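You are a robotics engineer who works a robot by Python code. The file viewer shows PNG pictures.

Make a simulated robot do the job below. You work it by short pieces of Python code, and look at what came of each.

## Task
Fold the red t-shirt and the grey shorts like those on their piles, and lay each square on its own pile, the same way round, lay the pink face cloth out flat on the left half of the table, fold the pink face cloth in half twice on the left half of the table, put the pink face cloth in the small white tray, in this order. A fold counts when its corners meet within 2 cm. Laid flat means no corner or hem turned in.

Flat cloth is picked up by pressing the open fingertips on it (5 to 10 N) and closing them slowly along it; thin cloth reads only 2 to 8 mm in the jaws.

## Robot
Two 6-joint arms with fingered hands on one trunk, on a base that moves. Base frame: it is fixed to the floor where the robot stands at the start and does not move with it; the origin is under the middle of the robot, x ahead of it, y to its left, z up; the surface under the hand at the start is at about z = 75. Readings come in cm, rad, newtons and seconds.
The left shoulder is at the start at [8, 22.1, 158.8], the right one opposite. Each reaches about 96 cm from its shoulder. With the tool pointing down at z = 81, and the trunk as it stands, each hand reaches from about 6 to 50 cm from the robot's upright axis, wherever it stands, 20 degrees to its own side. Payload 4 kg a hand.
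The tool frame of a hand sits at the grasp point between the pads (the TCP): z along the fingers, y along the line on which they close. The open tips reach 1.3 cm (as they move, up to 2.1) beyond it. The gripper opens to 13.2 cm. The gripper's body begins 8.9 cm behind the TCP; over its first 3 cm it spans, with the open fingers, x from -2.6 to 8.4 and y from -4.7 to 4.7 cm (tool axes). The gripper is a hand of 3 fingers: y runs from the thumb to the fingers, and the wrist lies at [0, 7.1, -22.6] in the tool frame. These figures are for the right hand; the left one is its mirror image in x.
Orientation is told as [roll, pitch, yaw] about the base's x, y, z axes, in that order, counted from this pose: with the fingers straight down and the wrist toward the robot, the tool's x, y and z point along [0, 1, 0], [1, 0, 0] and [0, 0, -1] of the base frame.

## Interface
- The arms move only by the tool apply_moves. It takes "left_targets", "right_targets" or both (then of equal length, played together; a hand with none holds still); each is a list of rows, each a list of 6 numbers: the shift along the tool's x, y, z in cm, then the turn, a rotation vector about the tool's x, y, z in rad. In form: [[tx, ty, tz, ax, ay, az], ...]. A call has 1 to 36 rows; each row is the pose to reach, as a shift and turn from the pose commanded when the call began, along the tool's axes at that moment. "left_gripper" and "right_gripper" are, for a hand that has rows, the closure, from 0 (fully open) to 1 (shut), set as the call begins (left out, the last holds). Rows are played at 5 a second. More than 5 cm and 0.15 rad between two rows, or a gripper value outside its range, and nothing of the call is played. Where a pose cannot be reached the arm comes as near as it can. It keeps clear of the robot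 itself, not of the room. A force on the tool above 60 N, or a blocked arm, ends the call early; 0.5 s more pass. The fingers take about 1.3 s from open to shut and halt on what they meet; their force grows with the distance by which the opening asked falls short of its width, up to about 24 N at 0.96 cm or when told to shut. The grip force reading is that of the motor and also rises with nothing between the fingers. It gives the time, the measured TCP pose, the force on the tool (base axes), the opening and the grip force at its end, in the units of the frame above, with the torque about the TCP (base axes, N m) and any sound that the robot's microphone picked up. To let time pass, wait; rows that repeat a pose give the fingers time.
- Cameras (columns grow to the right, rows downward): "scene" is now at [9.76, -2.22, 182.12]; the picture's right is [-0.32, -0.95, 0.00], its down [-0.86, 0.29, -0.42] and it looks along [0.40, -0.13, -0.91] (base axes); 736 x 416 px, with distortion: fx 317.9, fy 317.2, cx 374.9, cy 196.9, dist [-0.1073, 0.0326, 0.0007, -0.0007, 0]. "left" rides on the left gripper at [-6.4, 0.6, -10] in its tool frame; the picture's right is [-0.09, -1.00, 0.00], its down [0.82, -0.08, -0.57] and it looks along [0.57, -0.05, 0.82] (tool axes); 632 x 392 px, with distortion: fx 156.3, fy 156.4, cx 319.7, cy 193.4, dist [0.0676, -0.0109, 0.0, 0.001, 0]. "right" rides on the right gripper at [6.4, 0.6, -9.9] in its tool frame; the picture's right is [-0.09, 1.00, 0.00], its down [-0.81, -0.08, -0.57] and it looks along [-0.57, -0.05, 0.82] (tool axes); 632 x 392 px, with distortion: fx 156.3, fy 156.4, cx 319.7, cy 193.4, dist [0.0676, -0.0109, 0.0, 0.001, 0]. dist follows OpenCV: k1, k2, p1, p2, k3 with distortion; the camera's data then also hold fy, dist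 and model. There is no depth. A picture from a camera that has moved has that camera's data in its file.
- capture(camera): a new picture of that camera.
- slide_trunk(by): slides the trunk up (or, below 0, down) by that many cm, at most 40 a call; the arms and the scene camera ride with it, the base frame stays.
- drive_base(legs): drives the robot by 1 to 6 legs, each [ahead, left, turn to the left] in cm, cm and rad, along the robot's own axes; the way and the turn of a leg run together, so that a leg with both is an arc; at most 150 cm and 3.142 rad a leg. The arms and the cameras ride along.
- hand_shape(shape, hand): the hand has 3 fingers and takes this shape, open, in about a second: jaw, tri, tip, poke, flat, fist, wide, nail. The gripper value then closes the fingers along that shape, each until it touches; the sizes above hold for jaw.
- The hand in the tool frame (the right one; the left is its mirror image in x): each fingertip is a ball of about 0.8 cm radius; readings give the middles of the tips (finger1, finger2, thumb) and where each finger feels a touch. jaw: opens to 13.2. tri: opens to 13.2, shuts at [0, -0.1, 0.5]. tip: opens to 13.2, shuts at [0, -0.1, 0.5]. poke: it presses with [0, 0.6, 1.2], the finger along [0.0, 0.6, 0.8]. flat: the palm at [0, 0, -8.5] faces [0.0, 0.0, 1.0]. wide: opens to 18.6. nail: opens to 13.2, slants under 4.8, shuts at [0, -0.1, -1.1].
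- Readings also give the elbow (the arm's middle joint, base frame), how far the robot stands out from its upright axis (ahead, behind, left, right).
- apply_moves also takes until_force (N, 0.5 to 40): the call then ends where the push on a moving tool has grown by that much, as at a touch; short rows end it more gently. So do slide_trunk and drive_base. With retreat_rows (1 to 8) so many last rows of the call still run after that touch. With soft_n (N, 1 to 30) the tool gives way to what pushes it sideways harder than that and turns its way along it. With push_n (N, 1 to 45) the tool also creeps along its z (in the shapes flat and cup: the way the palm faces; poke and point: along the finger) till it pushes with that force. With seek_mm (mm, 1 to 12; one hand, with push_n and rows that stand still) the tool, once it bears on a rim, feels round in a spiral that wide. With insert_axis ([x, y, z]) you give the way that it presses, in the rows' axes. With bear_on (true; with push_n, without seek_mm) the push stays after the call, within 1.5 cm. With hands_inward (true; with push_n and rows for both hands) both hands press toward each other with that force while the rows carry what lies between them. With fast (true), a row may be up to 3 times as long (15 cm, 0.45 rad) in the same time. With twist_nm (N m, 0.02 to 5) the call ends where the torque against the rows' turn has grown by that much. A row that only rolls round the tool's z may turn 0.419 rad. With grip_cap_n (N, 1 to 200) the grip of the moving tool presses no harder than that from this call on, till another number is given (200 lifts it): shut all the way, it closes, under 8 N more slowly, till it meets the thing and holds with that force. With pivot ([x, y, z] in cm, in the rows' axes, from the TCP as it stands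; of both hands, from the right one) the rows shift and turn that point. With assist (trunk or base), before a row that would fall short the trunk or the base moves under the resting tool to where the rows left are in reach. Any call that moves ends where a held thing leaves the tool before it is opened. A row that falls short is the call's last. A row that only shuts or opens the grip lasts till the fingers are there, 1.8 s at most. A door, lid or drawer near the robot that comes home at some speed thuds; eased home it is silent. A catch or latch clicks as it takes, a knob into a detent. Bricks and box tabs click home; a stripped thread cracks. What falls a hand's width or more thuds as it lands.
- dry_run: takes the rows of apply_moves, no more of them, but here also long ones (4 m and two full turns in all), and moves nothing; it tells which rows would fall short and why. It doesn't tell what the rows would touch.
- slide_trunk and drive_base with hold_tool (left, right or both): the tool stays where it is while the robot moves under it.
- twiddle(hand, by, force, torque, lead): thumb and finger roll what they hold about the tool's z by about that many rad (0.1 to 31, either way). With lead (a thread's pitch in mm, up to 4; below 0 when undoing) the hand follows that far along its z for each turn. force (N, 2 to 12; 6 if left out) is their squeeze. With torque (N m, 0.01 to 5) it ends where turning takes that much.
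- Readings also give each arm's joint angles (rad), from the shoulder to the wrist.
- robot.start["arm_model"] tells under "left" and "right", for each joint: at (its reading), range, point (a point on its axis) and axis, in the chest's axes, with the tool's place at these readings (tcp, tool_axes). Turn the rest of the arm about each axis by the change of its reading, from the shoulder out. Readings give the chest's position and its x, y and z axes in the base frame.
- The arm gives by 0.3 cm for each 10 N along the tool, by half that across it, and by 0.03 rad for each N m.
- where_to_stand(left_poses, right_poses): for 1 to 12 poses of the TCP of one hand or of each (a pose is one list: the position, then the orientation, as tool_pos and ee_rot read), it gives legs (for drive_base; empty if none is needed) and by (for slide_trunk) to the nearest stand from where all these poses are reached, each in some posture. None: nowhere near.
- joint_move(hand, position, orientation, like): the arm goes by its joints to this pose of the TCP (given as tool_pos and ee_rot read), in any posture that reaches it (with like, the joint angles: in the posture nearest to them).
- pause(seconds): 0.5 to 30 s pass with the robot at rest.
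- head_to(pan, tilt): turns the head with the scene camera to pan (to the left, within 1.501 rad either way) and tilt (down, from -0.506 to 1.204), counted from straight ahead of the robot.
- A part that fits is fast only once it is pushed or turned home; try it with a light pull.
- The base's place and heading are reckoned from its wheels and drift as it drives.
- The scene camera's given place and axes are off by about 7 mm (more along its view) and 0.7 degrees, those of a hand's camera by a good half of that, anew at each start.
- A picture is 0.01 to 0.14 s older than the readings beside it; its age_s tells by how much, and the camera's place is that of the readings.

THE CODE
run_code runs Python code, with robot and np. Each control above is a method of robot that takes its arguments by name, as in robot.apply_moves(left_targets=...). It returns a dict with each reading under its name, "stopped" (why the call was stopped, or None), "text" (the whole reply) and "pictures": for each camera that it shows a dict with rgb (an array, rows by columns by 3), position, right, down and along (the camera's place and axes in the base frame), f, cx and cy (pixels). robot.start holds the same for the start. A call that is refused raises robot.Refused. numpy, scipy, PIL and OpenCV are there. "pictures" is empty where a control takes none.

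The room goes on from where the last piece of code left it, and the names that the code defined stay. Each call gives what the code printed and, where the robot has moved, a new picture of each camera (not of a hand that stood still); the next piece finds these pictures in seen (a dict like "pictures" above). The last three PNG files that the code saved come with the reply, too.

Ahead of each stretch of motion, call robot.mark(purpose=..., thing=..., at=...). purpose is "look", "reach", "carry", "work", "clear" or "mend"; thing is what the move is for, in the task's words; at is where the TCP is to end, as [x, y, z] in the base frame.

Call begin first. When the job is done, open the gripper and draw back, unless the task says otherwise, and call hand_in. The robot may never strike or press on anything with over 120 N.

Request:
begin()

```text
The code runs in /workdir/runs/start0.
t: 0.0
left_tool_pos: [56.68, 2.81, 97.24]
left_ee_rot: [0.002, 0.002, 0.0]
left_wrist_force: [0.6, 1.2, 0.9]
left_torque: [-0.01, -0.02, 0.01]
left_grip_width: 13.2
left_grip_force: 0.0
left_shape: jaw
left_fingertips: [[-1.25, 7.36, 0.44], [1.2, 7.43, 0.42], [0.01, -7.5, 0.39]]
left_joint angles: [-0.335, 0.668, 0.0, 0.667, 0.232, -1.993, 0.358]
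left_elbow: [32.75, 13.41, 131.45]
right_tool_pos: [58.15, -35.69, 97.07]
right_ee_rot: [0.0, -0.002, 0.0]
right_wrist_force: [0.8, -0.4, 0.0]
right_torque: [0.0, 0.03, 0.03]
right_grip_width: 13.19
right_grip_force: 0.1
right_shape: jaw
right_fingertips: [[1.14, 7.35, 0.5], [-1.11, 7.47, 0.54], [0.04, -7.55, 0.49]]
right_joint angles: [0.234, 0.651, 0.0, 0.696, -0.166, -2.021, -0.255]
right_elbow: [33.16, -28.15, 131.23]
trunk travel left (down, up): [-84.0, 0.0]
robot x, y, heading: [0.31, -0.27, 0.002]
stands out: [71.2, 29.0, 31.1, 40.4]
chest position: [0.42, -0.18, 158.8]
chest axes: [[1.0, 0.0, -0.0034], [0.0, 1.0, 0.0009], [0.0034, -0.0009, 1.0]]
head pan, tilt: [-0.321, 1.127]
at 0 s; pictures: scene, right, left
```

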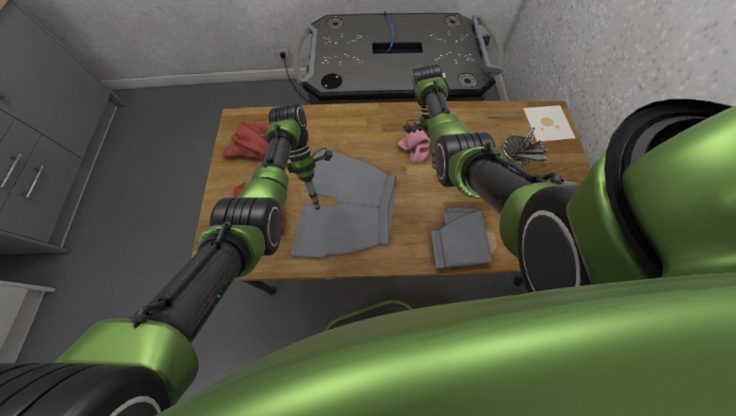

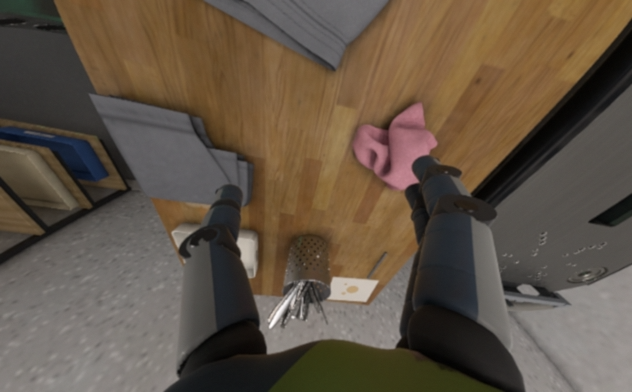

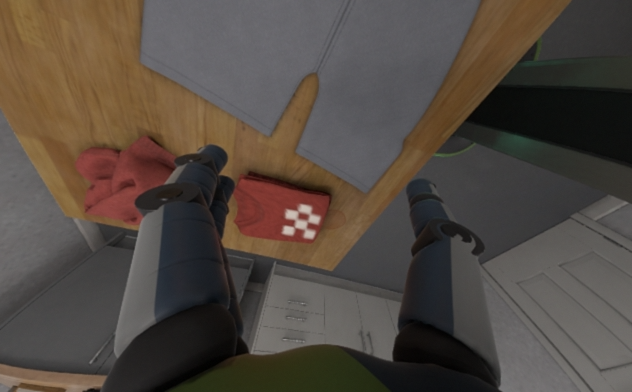

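```python
import numpy as np, cv2, json, os
from PIL import Image
print(robot.start.keys())
for k,v in robot.start.items():
    if k not in('pictures','text'): print(k, v)
for c,p in robot.start['pictures'].items():
    print(c,{k:(v if k!='rgb' else v.shape) for k,v in p.items()})
    Image.fromarray(p['rgb']).resize((p['rgb'].shape[1]*2,p['rgb'].shape[0]*2),Image.LANCZOS).save(f'{c}_0.png')
print(os.getcwd(), os.listdir('.'))
```

```text
dict_keys(['stopped', 'text', 't', 'left_tool_pos', 'left_ee_rot', 'left_wrist_force', 'left_torque', 'left_grip_width', 'left_grip_force', 'left_shape', 'left_fingertips', 'left_joint angles', 'left_elbow', 'right_tool_pos', 'right_ee_rot', 'right_wrist_force', 'right_torque', 'right_grip_width', 'right_grip_force', 'right_shape', 'right_fingertips', 'right_joint angles', 'right_elbow', 'trunk travel left (down, up)', 'robot x, y, heading', 'stands out', 'chest position', 'chest axes', 'head pan, tilt', 'pictures', 'arm_model'])
stopped None
t 0.0
left_tool_pos [56.68, 2.81, 97.24]
left_ee_rot [0.002, 0.002, 0.0]
left_wrist_force [0.6, 1.2, 0.9]
left_torque [-0.01, -0.02, 0.01]
left_grip_width 13.2
left_grip_force 0.0
left_shape jaw
left_fingertips [[-1.25, 7.36, 0.44], [1.2, 7.43, 0.42], [0.01, -7.5, 0.39]]
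left_joint angles [-0.335, 0.668, 0.0, 0.667, 0.232, -1.993, 0.358]
left_elbow [32.75, 13.41, 131.45]
right_tool_pos [58.15, -35.69, 97.07]
right_ee_rot [0.0, -0.002, 0.0]
right_wrist_force [0.8, -0.4, 0.0]
right_torque [0.0, 0.03, 0.03]
right_grip_width 13.19
right_grip_force 0.1
right_shape jaw
right_fingertips [[1.14, 7.35, 0.5], [-1.11, 7.47, 0.54], [0.04, -7.55, 0.49]]
right_joint angles [0.234, 0.651, 0.0, 0.696, -0.166, -2.021, -0.255]
right_elbow [33.16, -28.15, 131.23]
trunk travel left (down, up) [-84.0, 0.0]
robot x, y, heading [0.31, -0.27, 0.002]
stands out [71.2, 29.0, 31.1, 40.4]
chest position [0.42, -0.18, 158.8]
chest axes [[1.0, 0.0, -0.0034], [0.0, 1.0, 0.0009], [0.0034, -0.0009, 1.0]]
head pan, tilt [-0.321, 1.127]
arm_model {'left': {'at': [-0.33441, 0.66811, 0.0, 0.66689, 0.23248, -1.99282, 0.35709], 'range': [[-1.8675, 1.8675], [-1.15192, 2.16421], [0.0, 0.0], [0.03491, 2.56563], [-2.86234, 2.86234], [-2.00713, 2.00713], [-3.00197, 3.00197]], 'point': [[7.42, 22.24, 10.38], [7.46, 22.23, 0.02], [14.07, 19.93, -8.79], [32.31, 13.6, -26.97], [41.54, 10.4, -33.19], [62.92, 2.97, -38.54], [58.45, 2.97, -43.93]], 'axis': [[-0.0034, 0.0009, 1.0], [-0.3282, -0.9446, -0.0003], [0.0, 0.0, 0.0], [-0.3282, -0.9446, -0.0003], [-0.9193, 0.3193, 0.2302], [-0.2693, -0.9367, 0.2239], [0.6384, 0.0004, 0.7697]], 'slides': [False, False, False, False, False, False, False], 'tcp': [55.98, 2.95, -61.14], 'tool_axes': [[0.0002, 1.0, -0.0008], [1.0, -0.0002, 0.0057], [0.0057, -0.0008, -1.0]]}, 'right': {'at': [0.23387, 0.65153, 0.0, 0.69621, -0.16598, -2.02161, -0.25412], 'range': [[-1.8675, 1.8675], [-1.15192, 2.16421], [0.0, 0.0], [0.03491, 2.56563], [-2.86234, 2.86234], [-2.00713, 2.00713], [-3.00197, 3.00197]], 'point': [[7.42, -21.93, 10.42], [7.46, -21.94, 0.06],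 [14.12, -23.53, -8.86], [32.61, -27.93, -27.36], [42.2, -30.21, -33.45], [64.28, -35.47, -38.51], [59.82, -35.48, -43.91]], 'axis': [[0.0034, -0.0009, -1.0], [-0.2317, -0.9728, 0.0001], [0.0, 0.0, 0.0], [-0.2317, -0.9728, 0.0001], [0.9494, -0.2261, -0.2177], [-0.1935, -0.9677, 0.1613], [-0.6362, -0.0014, -0.7715]], 'slides': [False, False, False, False, False, False, False], 'tcp': [57.4, -35.51, -61.13], 'tool_axes': [[-0.0004, 1.0, -0.0014], [1.0, 0.0004, 0.0086], [0.0086, -0.0014, -1.0]]}}
scene {'position': array([  9.76,  -2.22, 182.12]), 'right': array([-3.163e-01, -9.486e-01,  2.000e-04]), 'down': array([-0.8587,  0.2863, -0.425 ]), 'along': array([ 0.4032, -0.1346, -0.9052]), 'f': 317.9, 'cx': 374.9, 'cy': 196.9, 'fy': 317.2, 'dist': array([-0.1073,  0.0326,  0.0007, -0.0007,  0.    ]), 'model': 'radial', 'age_s': 0.117, 'rgb': (416, 736, 3)}
right {'position': array([ 58.55, -29.31, 107.  ]), 'right': array([ 0.9957, -0.0925,  0.0015]), 'down': array([-0.0766, -0.8149,  0.5744]), 'along': array([-0.0519, -0.5721, -0.8186]), 'f': 156.3, 'cx': 319.7, 'cy': 193.4, 'fy': 156.4, 'dist': array([ 0.0676, -0.0109,  0.    ,  0.001 ,  0.    ]), 'model': 'radial', 'age_s': 0.116, 'rgb': (392, 632, 3)}
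left {'position': array([ 57.32,  -3.63, 107.31]), 'right': array([-9.957e-01, -9.210e-02,  8.000e-04]), 'down': array([-0.0748,  0.8141,  0.576 ]), 'along': array([-0.0537,  0.5734, -0.8175]), 'f': 156.3, 'cx': 319.7, 'cy': 193.4, 'fy': 156.4, 'dist': array([ 0.0676, -0.0109,  0.    ,  0.001 ,  0.    ]), 'model': 'radial', 'age_s': 0.096, 'rgb': (392, 632, 3)}
/workdir/runs/start0 ['now.json', '.link', '.new', 'right_0.png', '.mark', 'scene_0.png', 'left_0.png', '.shown', 'printed.txt', 'pics']
at 0 s; pictures: scene_0.png, right_0.png, left_0.png
```

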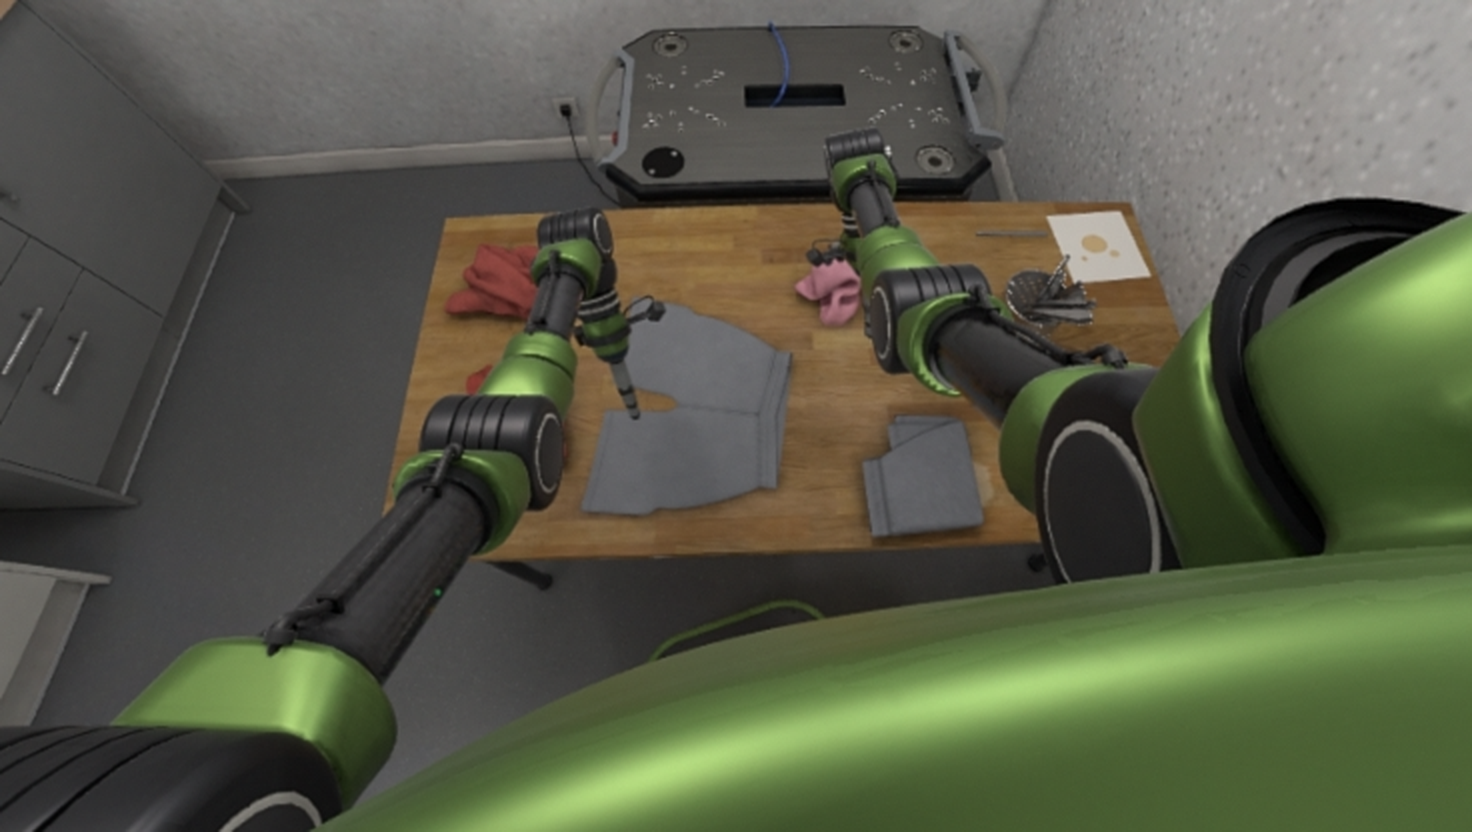

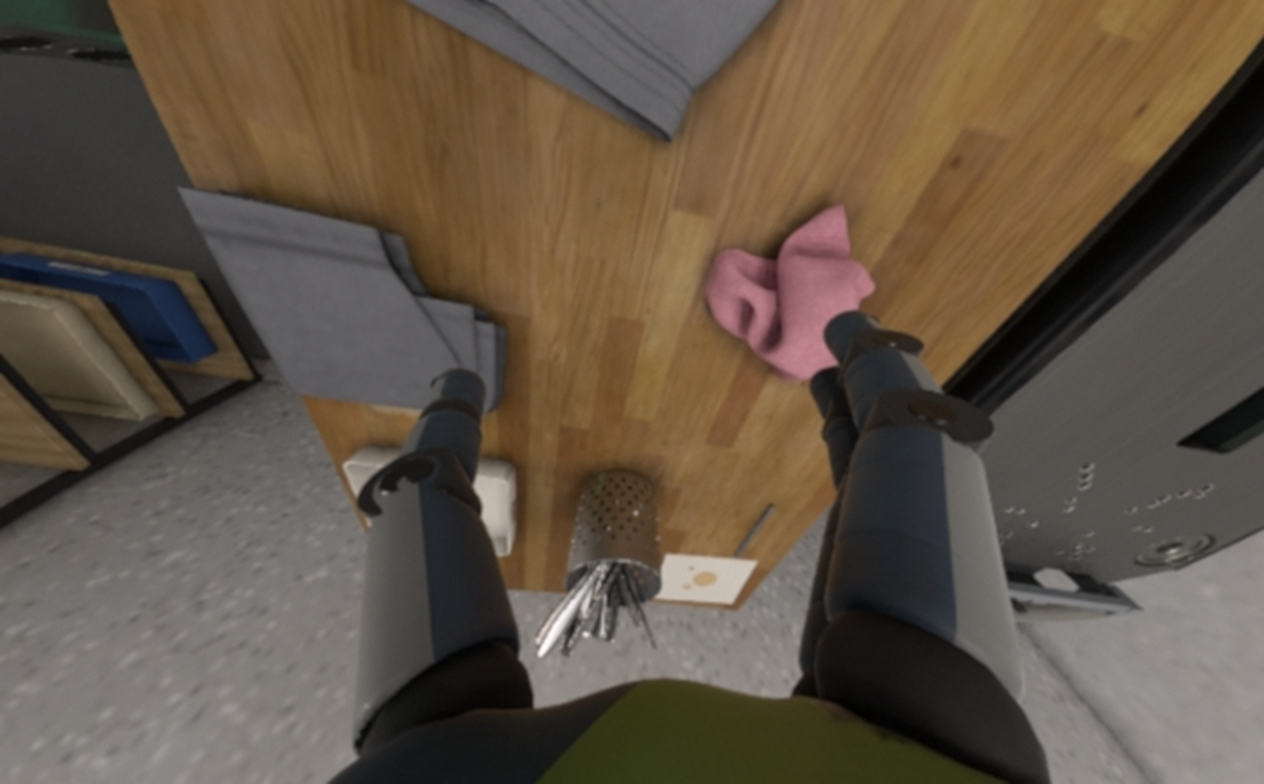

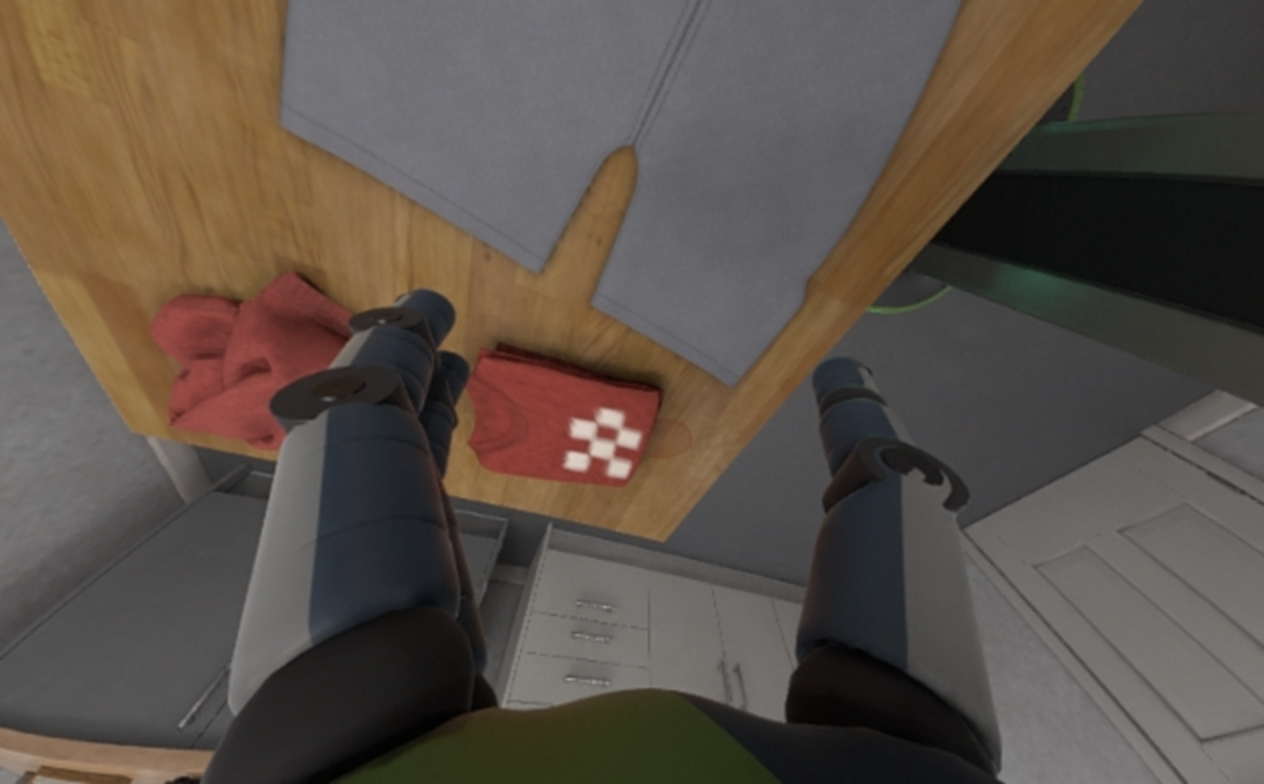

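```python
lib = r'''
import numpy as np, cv2
from PIL import Image
from scipy.spatial.transform import Rotation as Rot
def proj(p,P):
    P=np.asarray(P,float); d=P-np.asarray(p['position'])
    x=d@np.asarray(p['right']); y=d@np.asarray(p['down']); z=d@np.asarray(p['along'])
    zz=np.where(z>1e-3,z,np.nan)
    x=x/zz;y=y/zz
    k1,k2,p1,p2,k3=p['dist']; r2=x*x+y*y
    r2=np.where(r2>(5.0 if p['f']<200 else 3.0),np.nan,r2)
    s=1+k1*r2+k2*r2*r2+k3*r2**3
    xd=x*s+2*p1*x*y+p2*(r2+2*x*x); yd=y*s+p1*(r2+2*y*y)+2*p2*x*y
    return np.stack([p['f']*xd+p['cx'],p['fy']*yd+p['cy']],-1)
def ray(p,u,v):
    xd=(u-p['cx'])/p['f']; yd=(v-p['cy'])/p['fy']
    k1,k2,p1,p2,k3=p['dist']; x,y=xd,yd
    for i in range(60):
        r2=x*x+y*y; s=1+k1*r2+k2*r2*r2+k3*r2**3
        x=0.5*x+0.5*(xd-(2*p1*x*y+p2*(r2+2*x*x)))/s; y=0.5*y+0.5*(yd-(p1*(r2+2*y*y)+2*p2*x*y))/s
    d=x*np.asarray(p['right'])+y*np.asarray(p['down'])+np.asarray(p['along'])
    return d/np.linalg.norm(d)
def hit(p,u,v,z=75.):
    d=ray(p,u,v); o=np.asarray(p['position']); return o+d*(z-o[2])/d[2]
def tri(obs):
    A=np.zeros((3,3));b=np.zeros(3)
    for p,u,v in obs:
        d=ray(p,u,v);M=np.eye(3)-np.outer(d,d);A+=M;b+=M@np.asarray(p['position'])
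    X=np.linalg.solve(A,b)
    return X,[float(np.linalg.norm(np.cross(X-p['position'],ray(p,u,v)))) for p,u,v in obs]
def ortho(p,xr,yr,z=75.,s=8,th=0.,org=(0,0),grid=10,name=None,gain=1.0,pts=None):
    # frame turned by th about z, origin org; picture up = +x, left = +y
    H=int((xr[1]-xr[0])*s);W=int((yr[1]-yr[0])*s)
    X,Y=np.meshgrid(xr[1]-(np.arange(H)+.5)/s,yr[1]-(np.arange(W)+.5)/s,indexing='ij')
    c,sn=np.cos(th),np.sin(th)
    P=np.stack([org[0]+c*X-sn*Y,org[1]+sn*X+c*Y,np.full_like(X,z)],-1)
    uv=np.nan_to_num(proj(p,P),nan=-10).astype(np.float32)
    im=cv2.remap(np.ascontiguousarray(p['rgb']),uv[...,0],uv[...,1],cv2.INTER_CUBIC)
    im=np.clip(im.astype(float)*gain,0,255).astype(np.uint8)
    if grid:
        ov=im.copy()
        for x in np.arange(np.ceil(xr[0]/grid)*grid,xr[1],grid):
            r=int((xr[1]-x)*s); cv2.line(ov,(0,r),(W,r),(0,255,255),1)
        for y in np.arange(np.ceil(yr[0]/grid)*grid,yr[1],grid):
            cc=int((yr[1]-y)*s); cv2.line(ov,(cc,0),(cc,H),(0,255,255),1)
        im=cv2.addWeighted(ov,0.25,im,0.75,0)
        for x in np.arange(np.ceil(xr[0]/grid)*grid,xr[1],grid):
            r=int((xr[1]-x)*s); cv2.putText(im,'%g'%x,(2,r-2),0,0.45,(255,255,0),1)
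        for y in np.arange(np.ceil(yr[0]/grid)*grid,yr[1],grid):
            cc=int((yr[1]-y)*s); cv2.putText(im,'%g'%y,(cc+2,12),0,0.45,(255,255,0),1)
    if pts is not None:
        for q in pts: cv2.circle(im,(int((yr[1]-q[1])*s),int((xr[1]-q[0])*s)),3,(0,255,0),-1)
    if name: Image.fromarray(im).save(name)
    return im
def crop(p,box,k,name,gain=1.0):
    u0,v0,u1,v1=box
    im=cv2.resize(np.ascontiguousarray(p['rgb'][v0:v1,u0:u1]),None,fx=k,fy=k,interpolation=cv2.INTER_CUBIC)
    im=np.clip(im.astype(float)*gain,0,255).astype(np.uint8)
    if name: Image.fromarray(im).save(name)
    return im
'''
open('lib.py','w').write(lib); exec(lib)
P0=robot.start['pictures']
s=P0['scene']
for uv in [(223,109),(566,101),(236,280),(518,270),(192,257),(590,165)]:
    print(uv,hit(s,*uv).round(1))
ortho(s,(-10,110),(-120,60),s=7,name='o_s.png')
ortho(P0['left'],(10,110),(-30,70),s=8,name='o_l.png')
ortho(P0['right'],(-10,90),(-110,-10),s=8,name='o_r.png')
```

```text
(223, 109) [119.8  32.1  75. ]
(566, 101) [  76.  -116.8   75. ]
(236, 280) [42.8 36.4 75. ]
(518, 270) [ 15.5 -56.1  75. ]
(192, 257) [55.6 50.6 75. ]
(590, 165) [  43.3 -106.8   75. ]
at 0 s; pictures: o_s.png, o_l.png, o_r.png
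```

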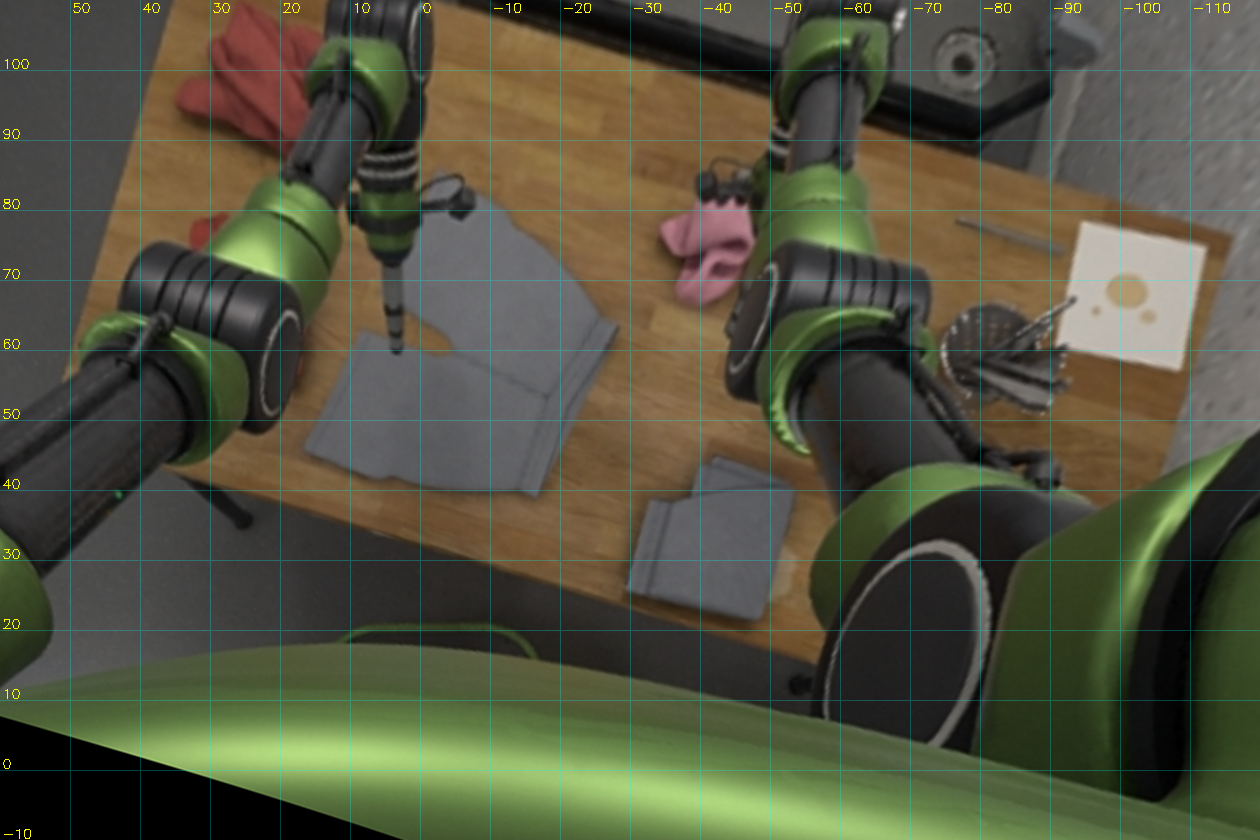

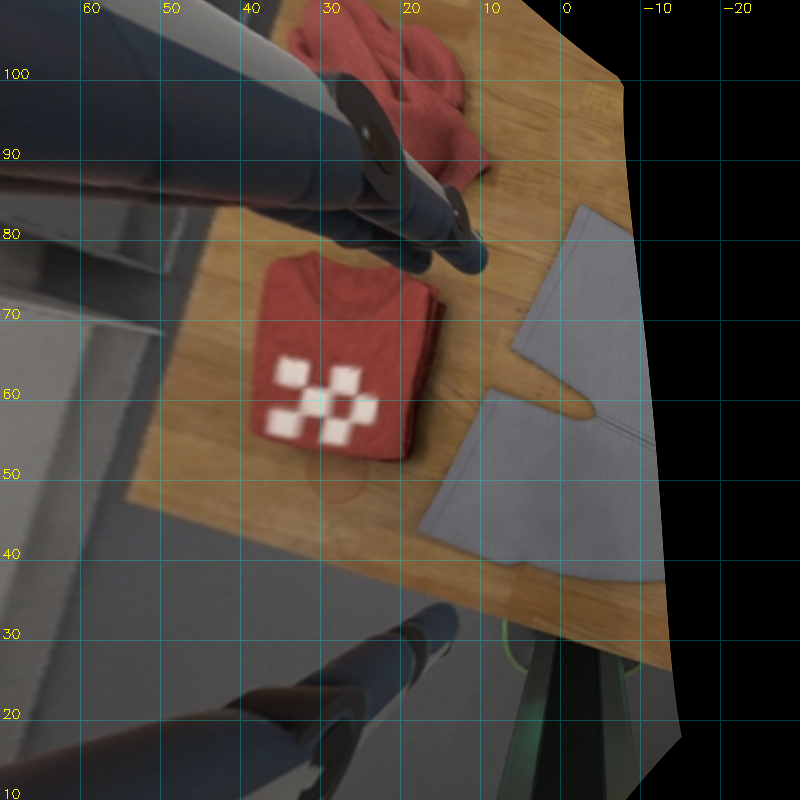

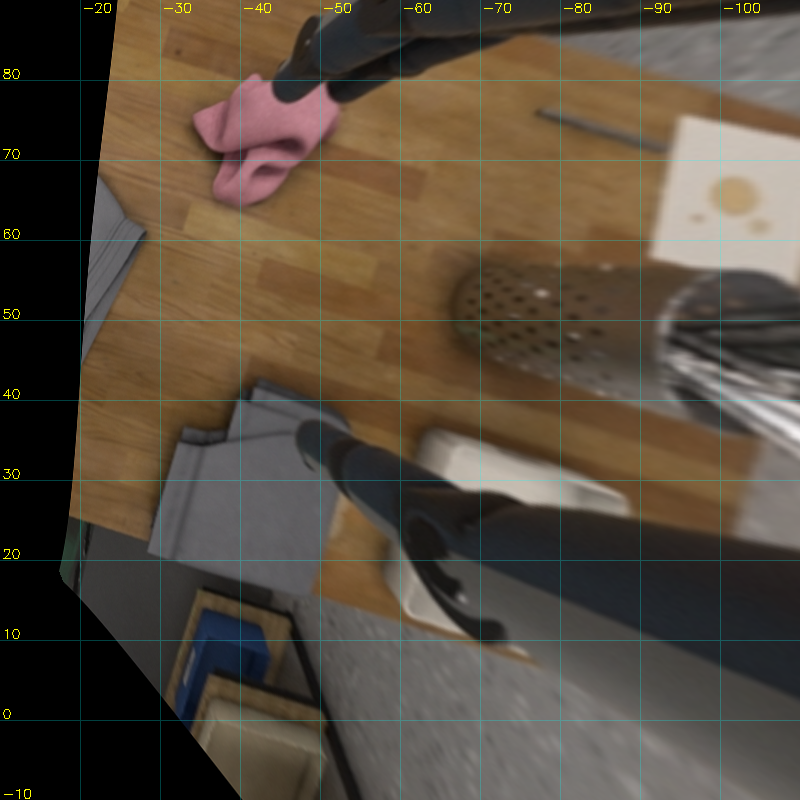

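```python
TH=-0.286
a=crop(P0['right'],(70,70,290,230),6,'c1.png',1.4)
b=crop(P0['left'],(215,155,355,255),8,'c2.png',1.4)
c=crop(P0['scene'],(280,135,510,280),6,'c3.png',1.3)
```

```text
at 0 s; pictures: c1.png, c2.png, c3.png
```

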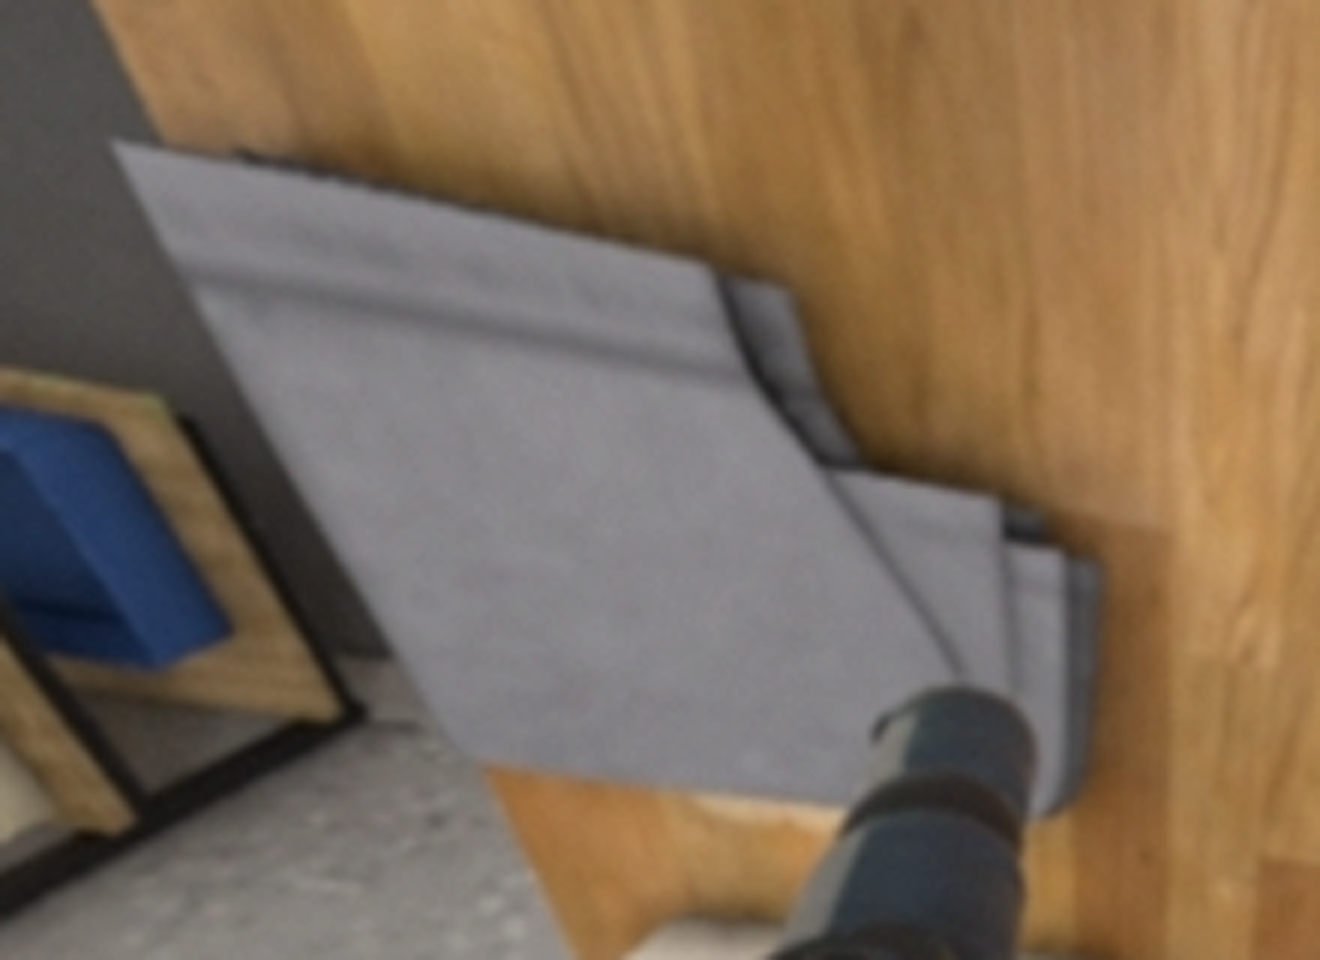

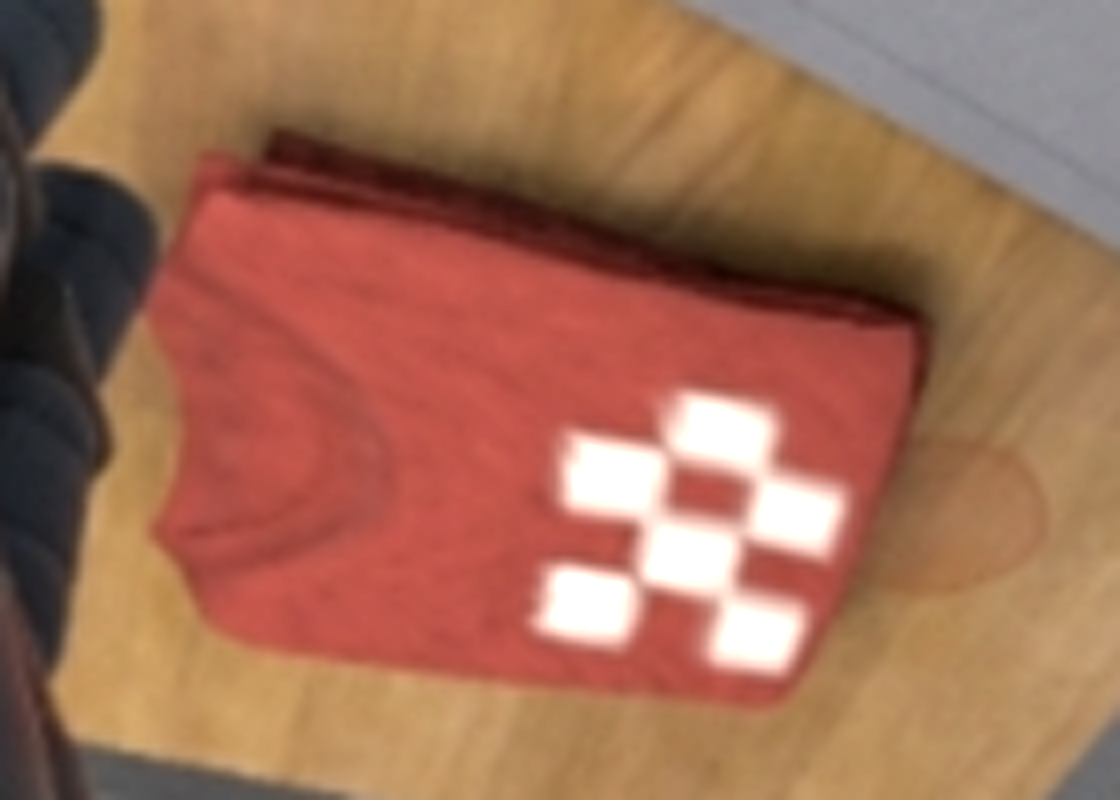

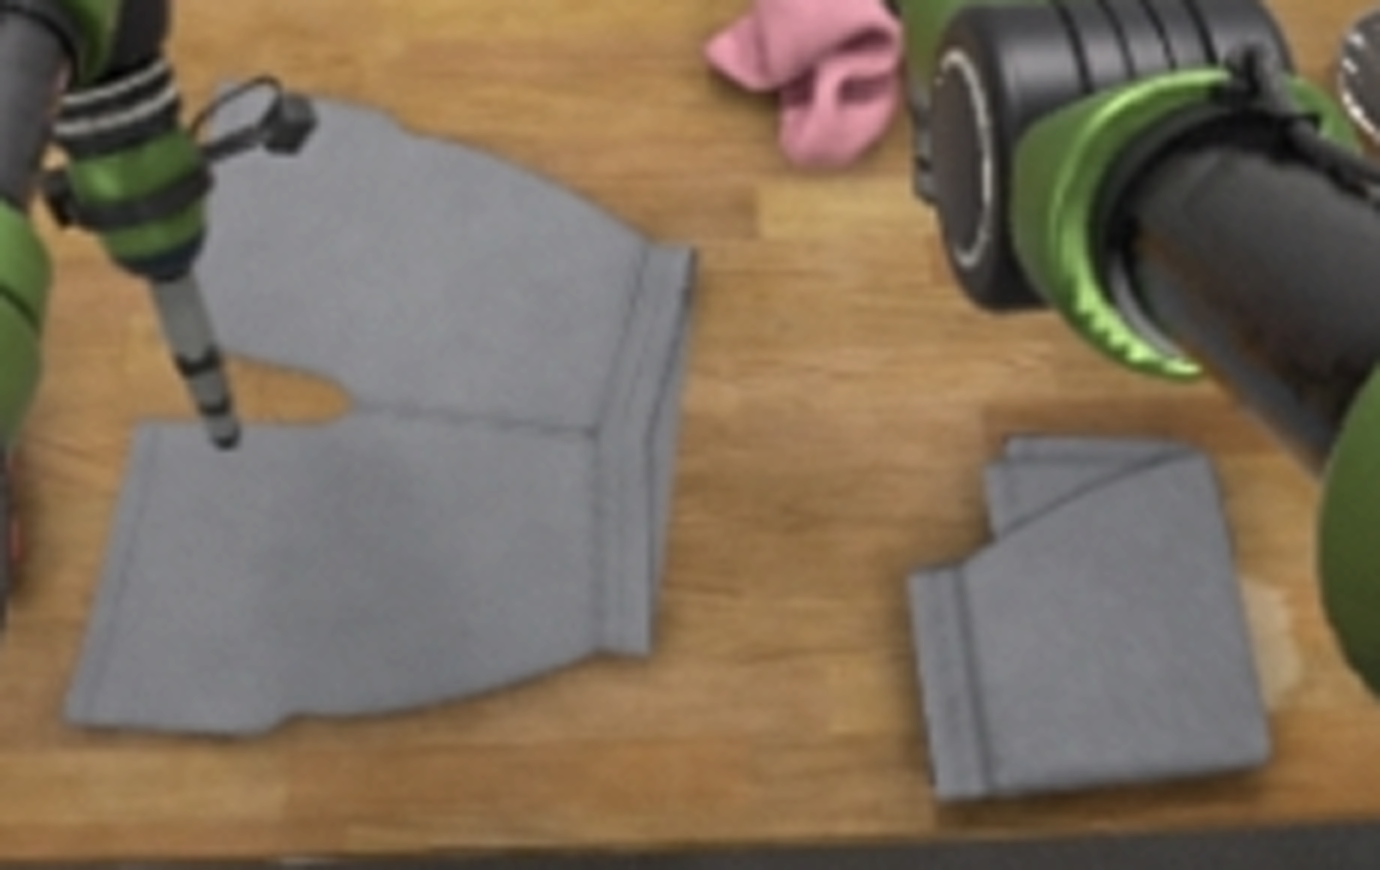

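```python
lib2 = r'''
from scipy.optimize import least_squares
AM=robot.start['arm_model']
R0=np.array([[0,1,0],[1,0,0],[0,0,-1.]]).T
IDX=[0,1,3,4,5,6]
def rpy2R(rpy): return Rot.from_euler('xyz',rpy).as_matrix()@R0
def R2rpy(R): return Rot.from_matrix(R@R0.T).as_euler('xyz')
def rodr(a,t):
    K=np.array([[0,-a[2],a[1]],[a[2],0,-a[0]],[-a[1],a[0],0]])
    return np.eye(3)+np.sin(t)*K+(1-np.cos(t))*K@K
_A={}
for h in('left','right'):
    m=AM[h]
    ax=np.array(m['axis'])[IDX]; ax=ax/np.linalg.norm(ax,axis=1)[:,None]
    U,_,Vt=np.linalg.svd(np.array(m['tool_axes']).T)
    _A[h]=dict(at=np.array(m['at'])[IDX],rng=np.array(m['range'])[IDX],pt=np.array(m['point'])[IDX],ax=ax,tcp=np.array(m['tcp']),R=U@Vt)
def fk(h,q,full=False):
    a=_A[h];R=np.eye(3);t=np.zeros(3);pts=[];axs=[]
    for i in range(6):
        pts.append(R@a['pt'][i]+t);axs.append(R@a['ax'][i])
        Ri=rodr(a['ax'][i],q[i]-a['at'][i])
        t=t+R@(a['pt'][i]-Ri@a['pt'][i]);R=R@Ri
    p=R@a['tcp']+t
    if full: return p,R@a['R'],np.array(pts),np.array(axs)
    return p,R@a['R']
def ik(h,p,R,q0,it=40):
    q=np.array(q0,float);rng=_A[h]['rng']
    for k in range(it):
        pp,RR,pts,axs=fk(h,q,True)
        e=np.r_[p-pp,30*Rot.from_matrix(R@RR.T).as_rotvec()]
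        if np.linalg.norm(e)<0.02:break
        J=np.vstack([np.cross(axs,pp-pts).T,30*axs.T])
        dq=np.linalg.solve(J.T@J+1.0*np.eye(6),J.T@e)
        n=np.abs(dq).max()
        if n>0.4:dq*=0.4/n
        q=np.clip(q+dq,rng[:,0],rng[:,1])
    return q,float(np.linalg.norm(e))
def margin(h,q):
    rng=_A[h]['rng'];return np.minimum(q-rng[:,0],rng[:,1]-q)
def Rz(t): return rodr([0,0,1],t)
'''
open('lib2.py','w').write(lib2); exec(lib2)
for h in('left','right'):
    q=np.array(robot.start[h+'_joint angles'])[IDX]
    p,R=fk(h,q);print(p+np.array(robot.start['chest position']),R2rpy(R).round(3),robot.start[h+'_tool_pos'])
# reach map for left arm in the robot frame; z=75.5
def reach(h,x,y,z,yaw,drop,pitch=0):
    R=Rz(yaw)@rpy2R([0,pitch,0])
    q0=_A[h]['at'].copy()
    # follow a path from start posture
    pS=np.array([45,25 if h=='left' else -25,-61.]);q=q0
    for s in np.linspace(0,1,6):
        Rs=Rz(yaw*s)@rpy2R([0,pitch*s,0])
        q,e=ik(h,pS*(1-s)+s*np.array([x,y,z-158.8+drop]),Rs,q,12)
    q,e=ik(h,np.array([x,y,z-158.8+drop]),R,q)
    return q,e
for drop in(10,20,30,40):
    print('drop',drop)
    for yaw in np.radians([-150,-120,-90,-60,-30,0,30,60,90,120,150]):
        s=''
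        for x in range(20,95,5):
            q,e=reach('left',x,15,76,yaw,drop)
            s+=' #' if e<0.1 else ' .'
        print('%5d'%round(np.degrees(yaw)),s)
```

```text
[56.38551295  2.76285438 97.65718722] [ 0.    -0.006 -0.   ] [56.68, 2.81, 97.24]
[ 57.79303516 -35.68311331  97.6331234 ] [-0.001 -0.008  0.001] [58.15, -35.69, 97.07]
drop 10
 -150  # # # # # # # # # . . . . . .
 -120  # # # # # # # # # . . . . . .
  -90  # # # # # # # # . . . . . . .
  -60  # # # # # # # . . . . . . . .
  -30  # # # # # # # . . . . . . . .
    0  # # # # # # # . . . . . . . .
   30  # # # # # # # . . . . . . . .
   60  # # # # # # # # . . . . . . .
   90  # # # # # # # # . . . . . . .
  120  # # # # # # # # # . . . . . .
  150  . # # # # # # # # # . . . . .
drop 20
 -150  # # # # # # # # # # # . . . .
 -120  # # # # # # # # # # . . . . .
  -90  . # # # # # # # # # . . . . .
  -60  . . . . . . . # # . . . . . .
  -30  . . . . . . . . # . . . . . .
    0  . . . . . . . . . . . . . . .
   30  . . . . . . . # # . . . . . .
   60  # # # # # # # # # . . . . . .
   90  # # # # # # # # # # . . . . .
  120  # # # # # # # # # # # . . . .
  150  . # # # # # # # # # # . . . .
drop 30
 -150  # # # # # # # # # # # # . . .
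 -120  # # # # # # # # # # # # . . .
  -90  . . . . . . # # # # # . . . .
  -60  . . . . . . . . . # . . . . .
  -30  . . . . . . . . . . . . . . .
    0  . . . . . . . . . . . . . . .
   30  . . . . . . . . . . . . . . .
   60  # . . . . . . . # # . . . . .
   90  # # # # # # # # # # # . . . .
  120  # # # # # # # # # # # # . . .
  150  . # # # # # # # # # # # . . .
drop 40
 -150  . . # # # # # # # # # # # . .
 -120  . . . . # # # # # # # # . . .
  -90  . . . . . . . . . # # # . . .
  -60  . . . . . . . . . . . . . . .
  -30  . . . . . . . . . . . . . . .
    0  . . . . . . . . . . . . . . .
   30  . . . . . . . . . . . . . . .
   60  . . . . . . . . . . # . . . .
   90  . . . . . . # # # # # # . . .
  120  . . # # # # # # # # # # # . .
  150  . . . # # # # # # # # # # . .
at 0 s; pictures: none, as the robot has not moved
```

```python
L=P0['left'];Rr=P0['right'];S=P0['scene']
def az(p,u,v):
    d=ray(p,u,v); o=p['position']
    return [round(o[1]+d[1]/d[0]*(x-o[0]),1) for x in(20,10,0,-10)], round(o[2]+d[2]/d[0]*(0-o[0]),1)
for uv in [(1040,123),(1260,115),(1000,172),(1260,180),(935,243),(1260,325),(912,268),(1260,395)]:
    print('L',uv,az(L,uv[0]/2,uv[1]/2))
for uv in [(2,32),(120,35),(2,55),(130,62)]:
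    print('R',uv,az(Rr,uv[0]/2,uv[1]/2))
for z in(5,15,25):
  print(z,[hit(S,u/2,v/2,z).round(0)[:2] for u,v in[(652,658),(680,638),(730,620),(785,602),(820,617)]])
  print(z,[hit(L,u/2,v/2,z).round(0)[:2] for u,v in[(875,312),(920,305),(948,288),(1075,115),(1080,75)]])
print(hit(S,272,291,0),hit(S,518,281,0))
a=crop(L,(420,0,632,230),5,'c1.png',2.5)
a=crop(Rr,(0,0,160,120),6,'c2.png',2.5)
a=crop(S,(220,260,540,350),4,'c3.png',2.5)
```

```text
L (1040, 123) ([np.float64(-8.9), np.float64(-10.3), np.float64(-11.6), np.float64(-13.0)], np.float64(45.1))
L (1260, 115) ([np.float64(-8.5), np.float64(-9.8), np.float64(-11.1), np.float64(-12.5)], np.float64(66.5))
L (1000, 172) ([np.float64(-5.1), np.float64(-5.5), np.float64(-5.9), np.float64(-6.3)], np.float64(43.8))
L (1260, 180) ([np.float64(-5.3), np.float64(-5.7), np.float64(-6.1), np.float64(-6.6)], np.float64(70.2))
L (935, 243) ([np.float64(2.0), np.float64(3.5), np.float64(5.0), np.float64(6.5)], np.float64(40.1))
L (1260, 325) ([np.float64(1.8), np.float64(3.2), np.float64(4.7), np.float64(6.1)], np.float64(78.4))
L (912, 268) ([np.float64(5.2), np.float64(7.6), np.float64(10.0), np.float64(12.3)], np.float64(38.4))
L (1260, 395) ([np.float64(5.1), np.float64(7.4), np.float64(9.7), np.float64(12.1)], np.float64(82.3))
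R (2, 32) ([np.float64(-19.7), np.float64(-17.2), np.float64(-14.7), np.float64(-12.2)], np.float64(62.3))
R (120, 35) ([np.float64(-18.9), np.float64(-16.2), np.float64(-13.5), np.float64(-10.8)], np.float64(51.3))
R (2, 55) ([np.float64(-20.9), np.float64(-18.8), np.float64(-16.6), np.float64(-14.4)], np.float64(63.5))
R (130, 62) ([np.float64(-20.5), np.float64(-18.2), np.float64(-15.9), np.float64(-13.6)], np.float64(52.2))
5 [array([24., 20.]), array([27., 12.]), array([27., -2.]), array([ 27., -18.]), array([ 20., -25.])]
5 [array([-25.,  31.]), array([-37.,  27.]), array([-42.,  22.]), array([-44., -19.]), array([-39., -25.])]
15 [array([23., 19.]), array([26., 11.]), array([26., -2.]), array([ 26., -17.]), array([ 19., -24.])]
15 [array([-17.,  27.]), array([-28.,  24.]), array([-32.,  19.]), array([-34., -17.]), array([-29., -23.])]
25 [array([23., 17.]), array([25., 10.]), array([25., -2.]), array([ 25., -16.]), array([ 19., -23.])]
25 [array([-9., 24.]), array([-19.,  21.]), array([-23.,  17.]), array([-24., -16.]), array([-20., -21.])]
[53.43670375 44.45101712  0.        ] [ 13.75137562 -90.7429249    0.        ]
at 0 s; pictures: c1.png, c2.png, c3.png
```

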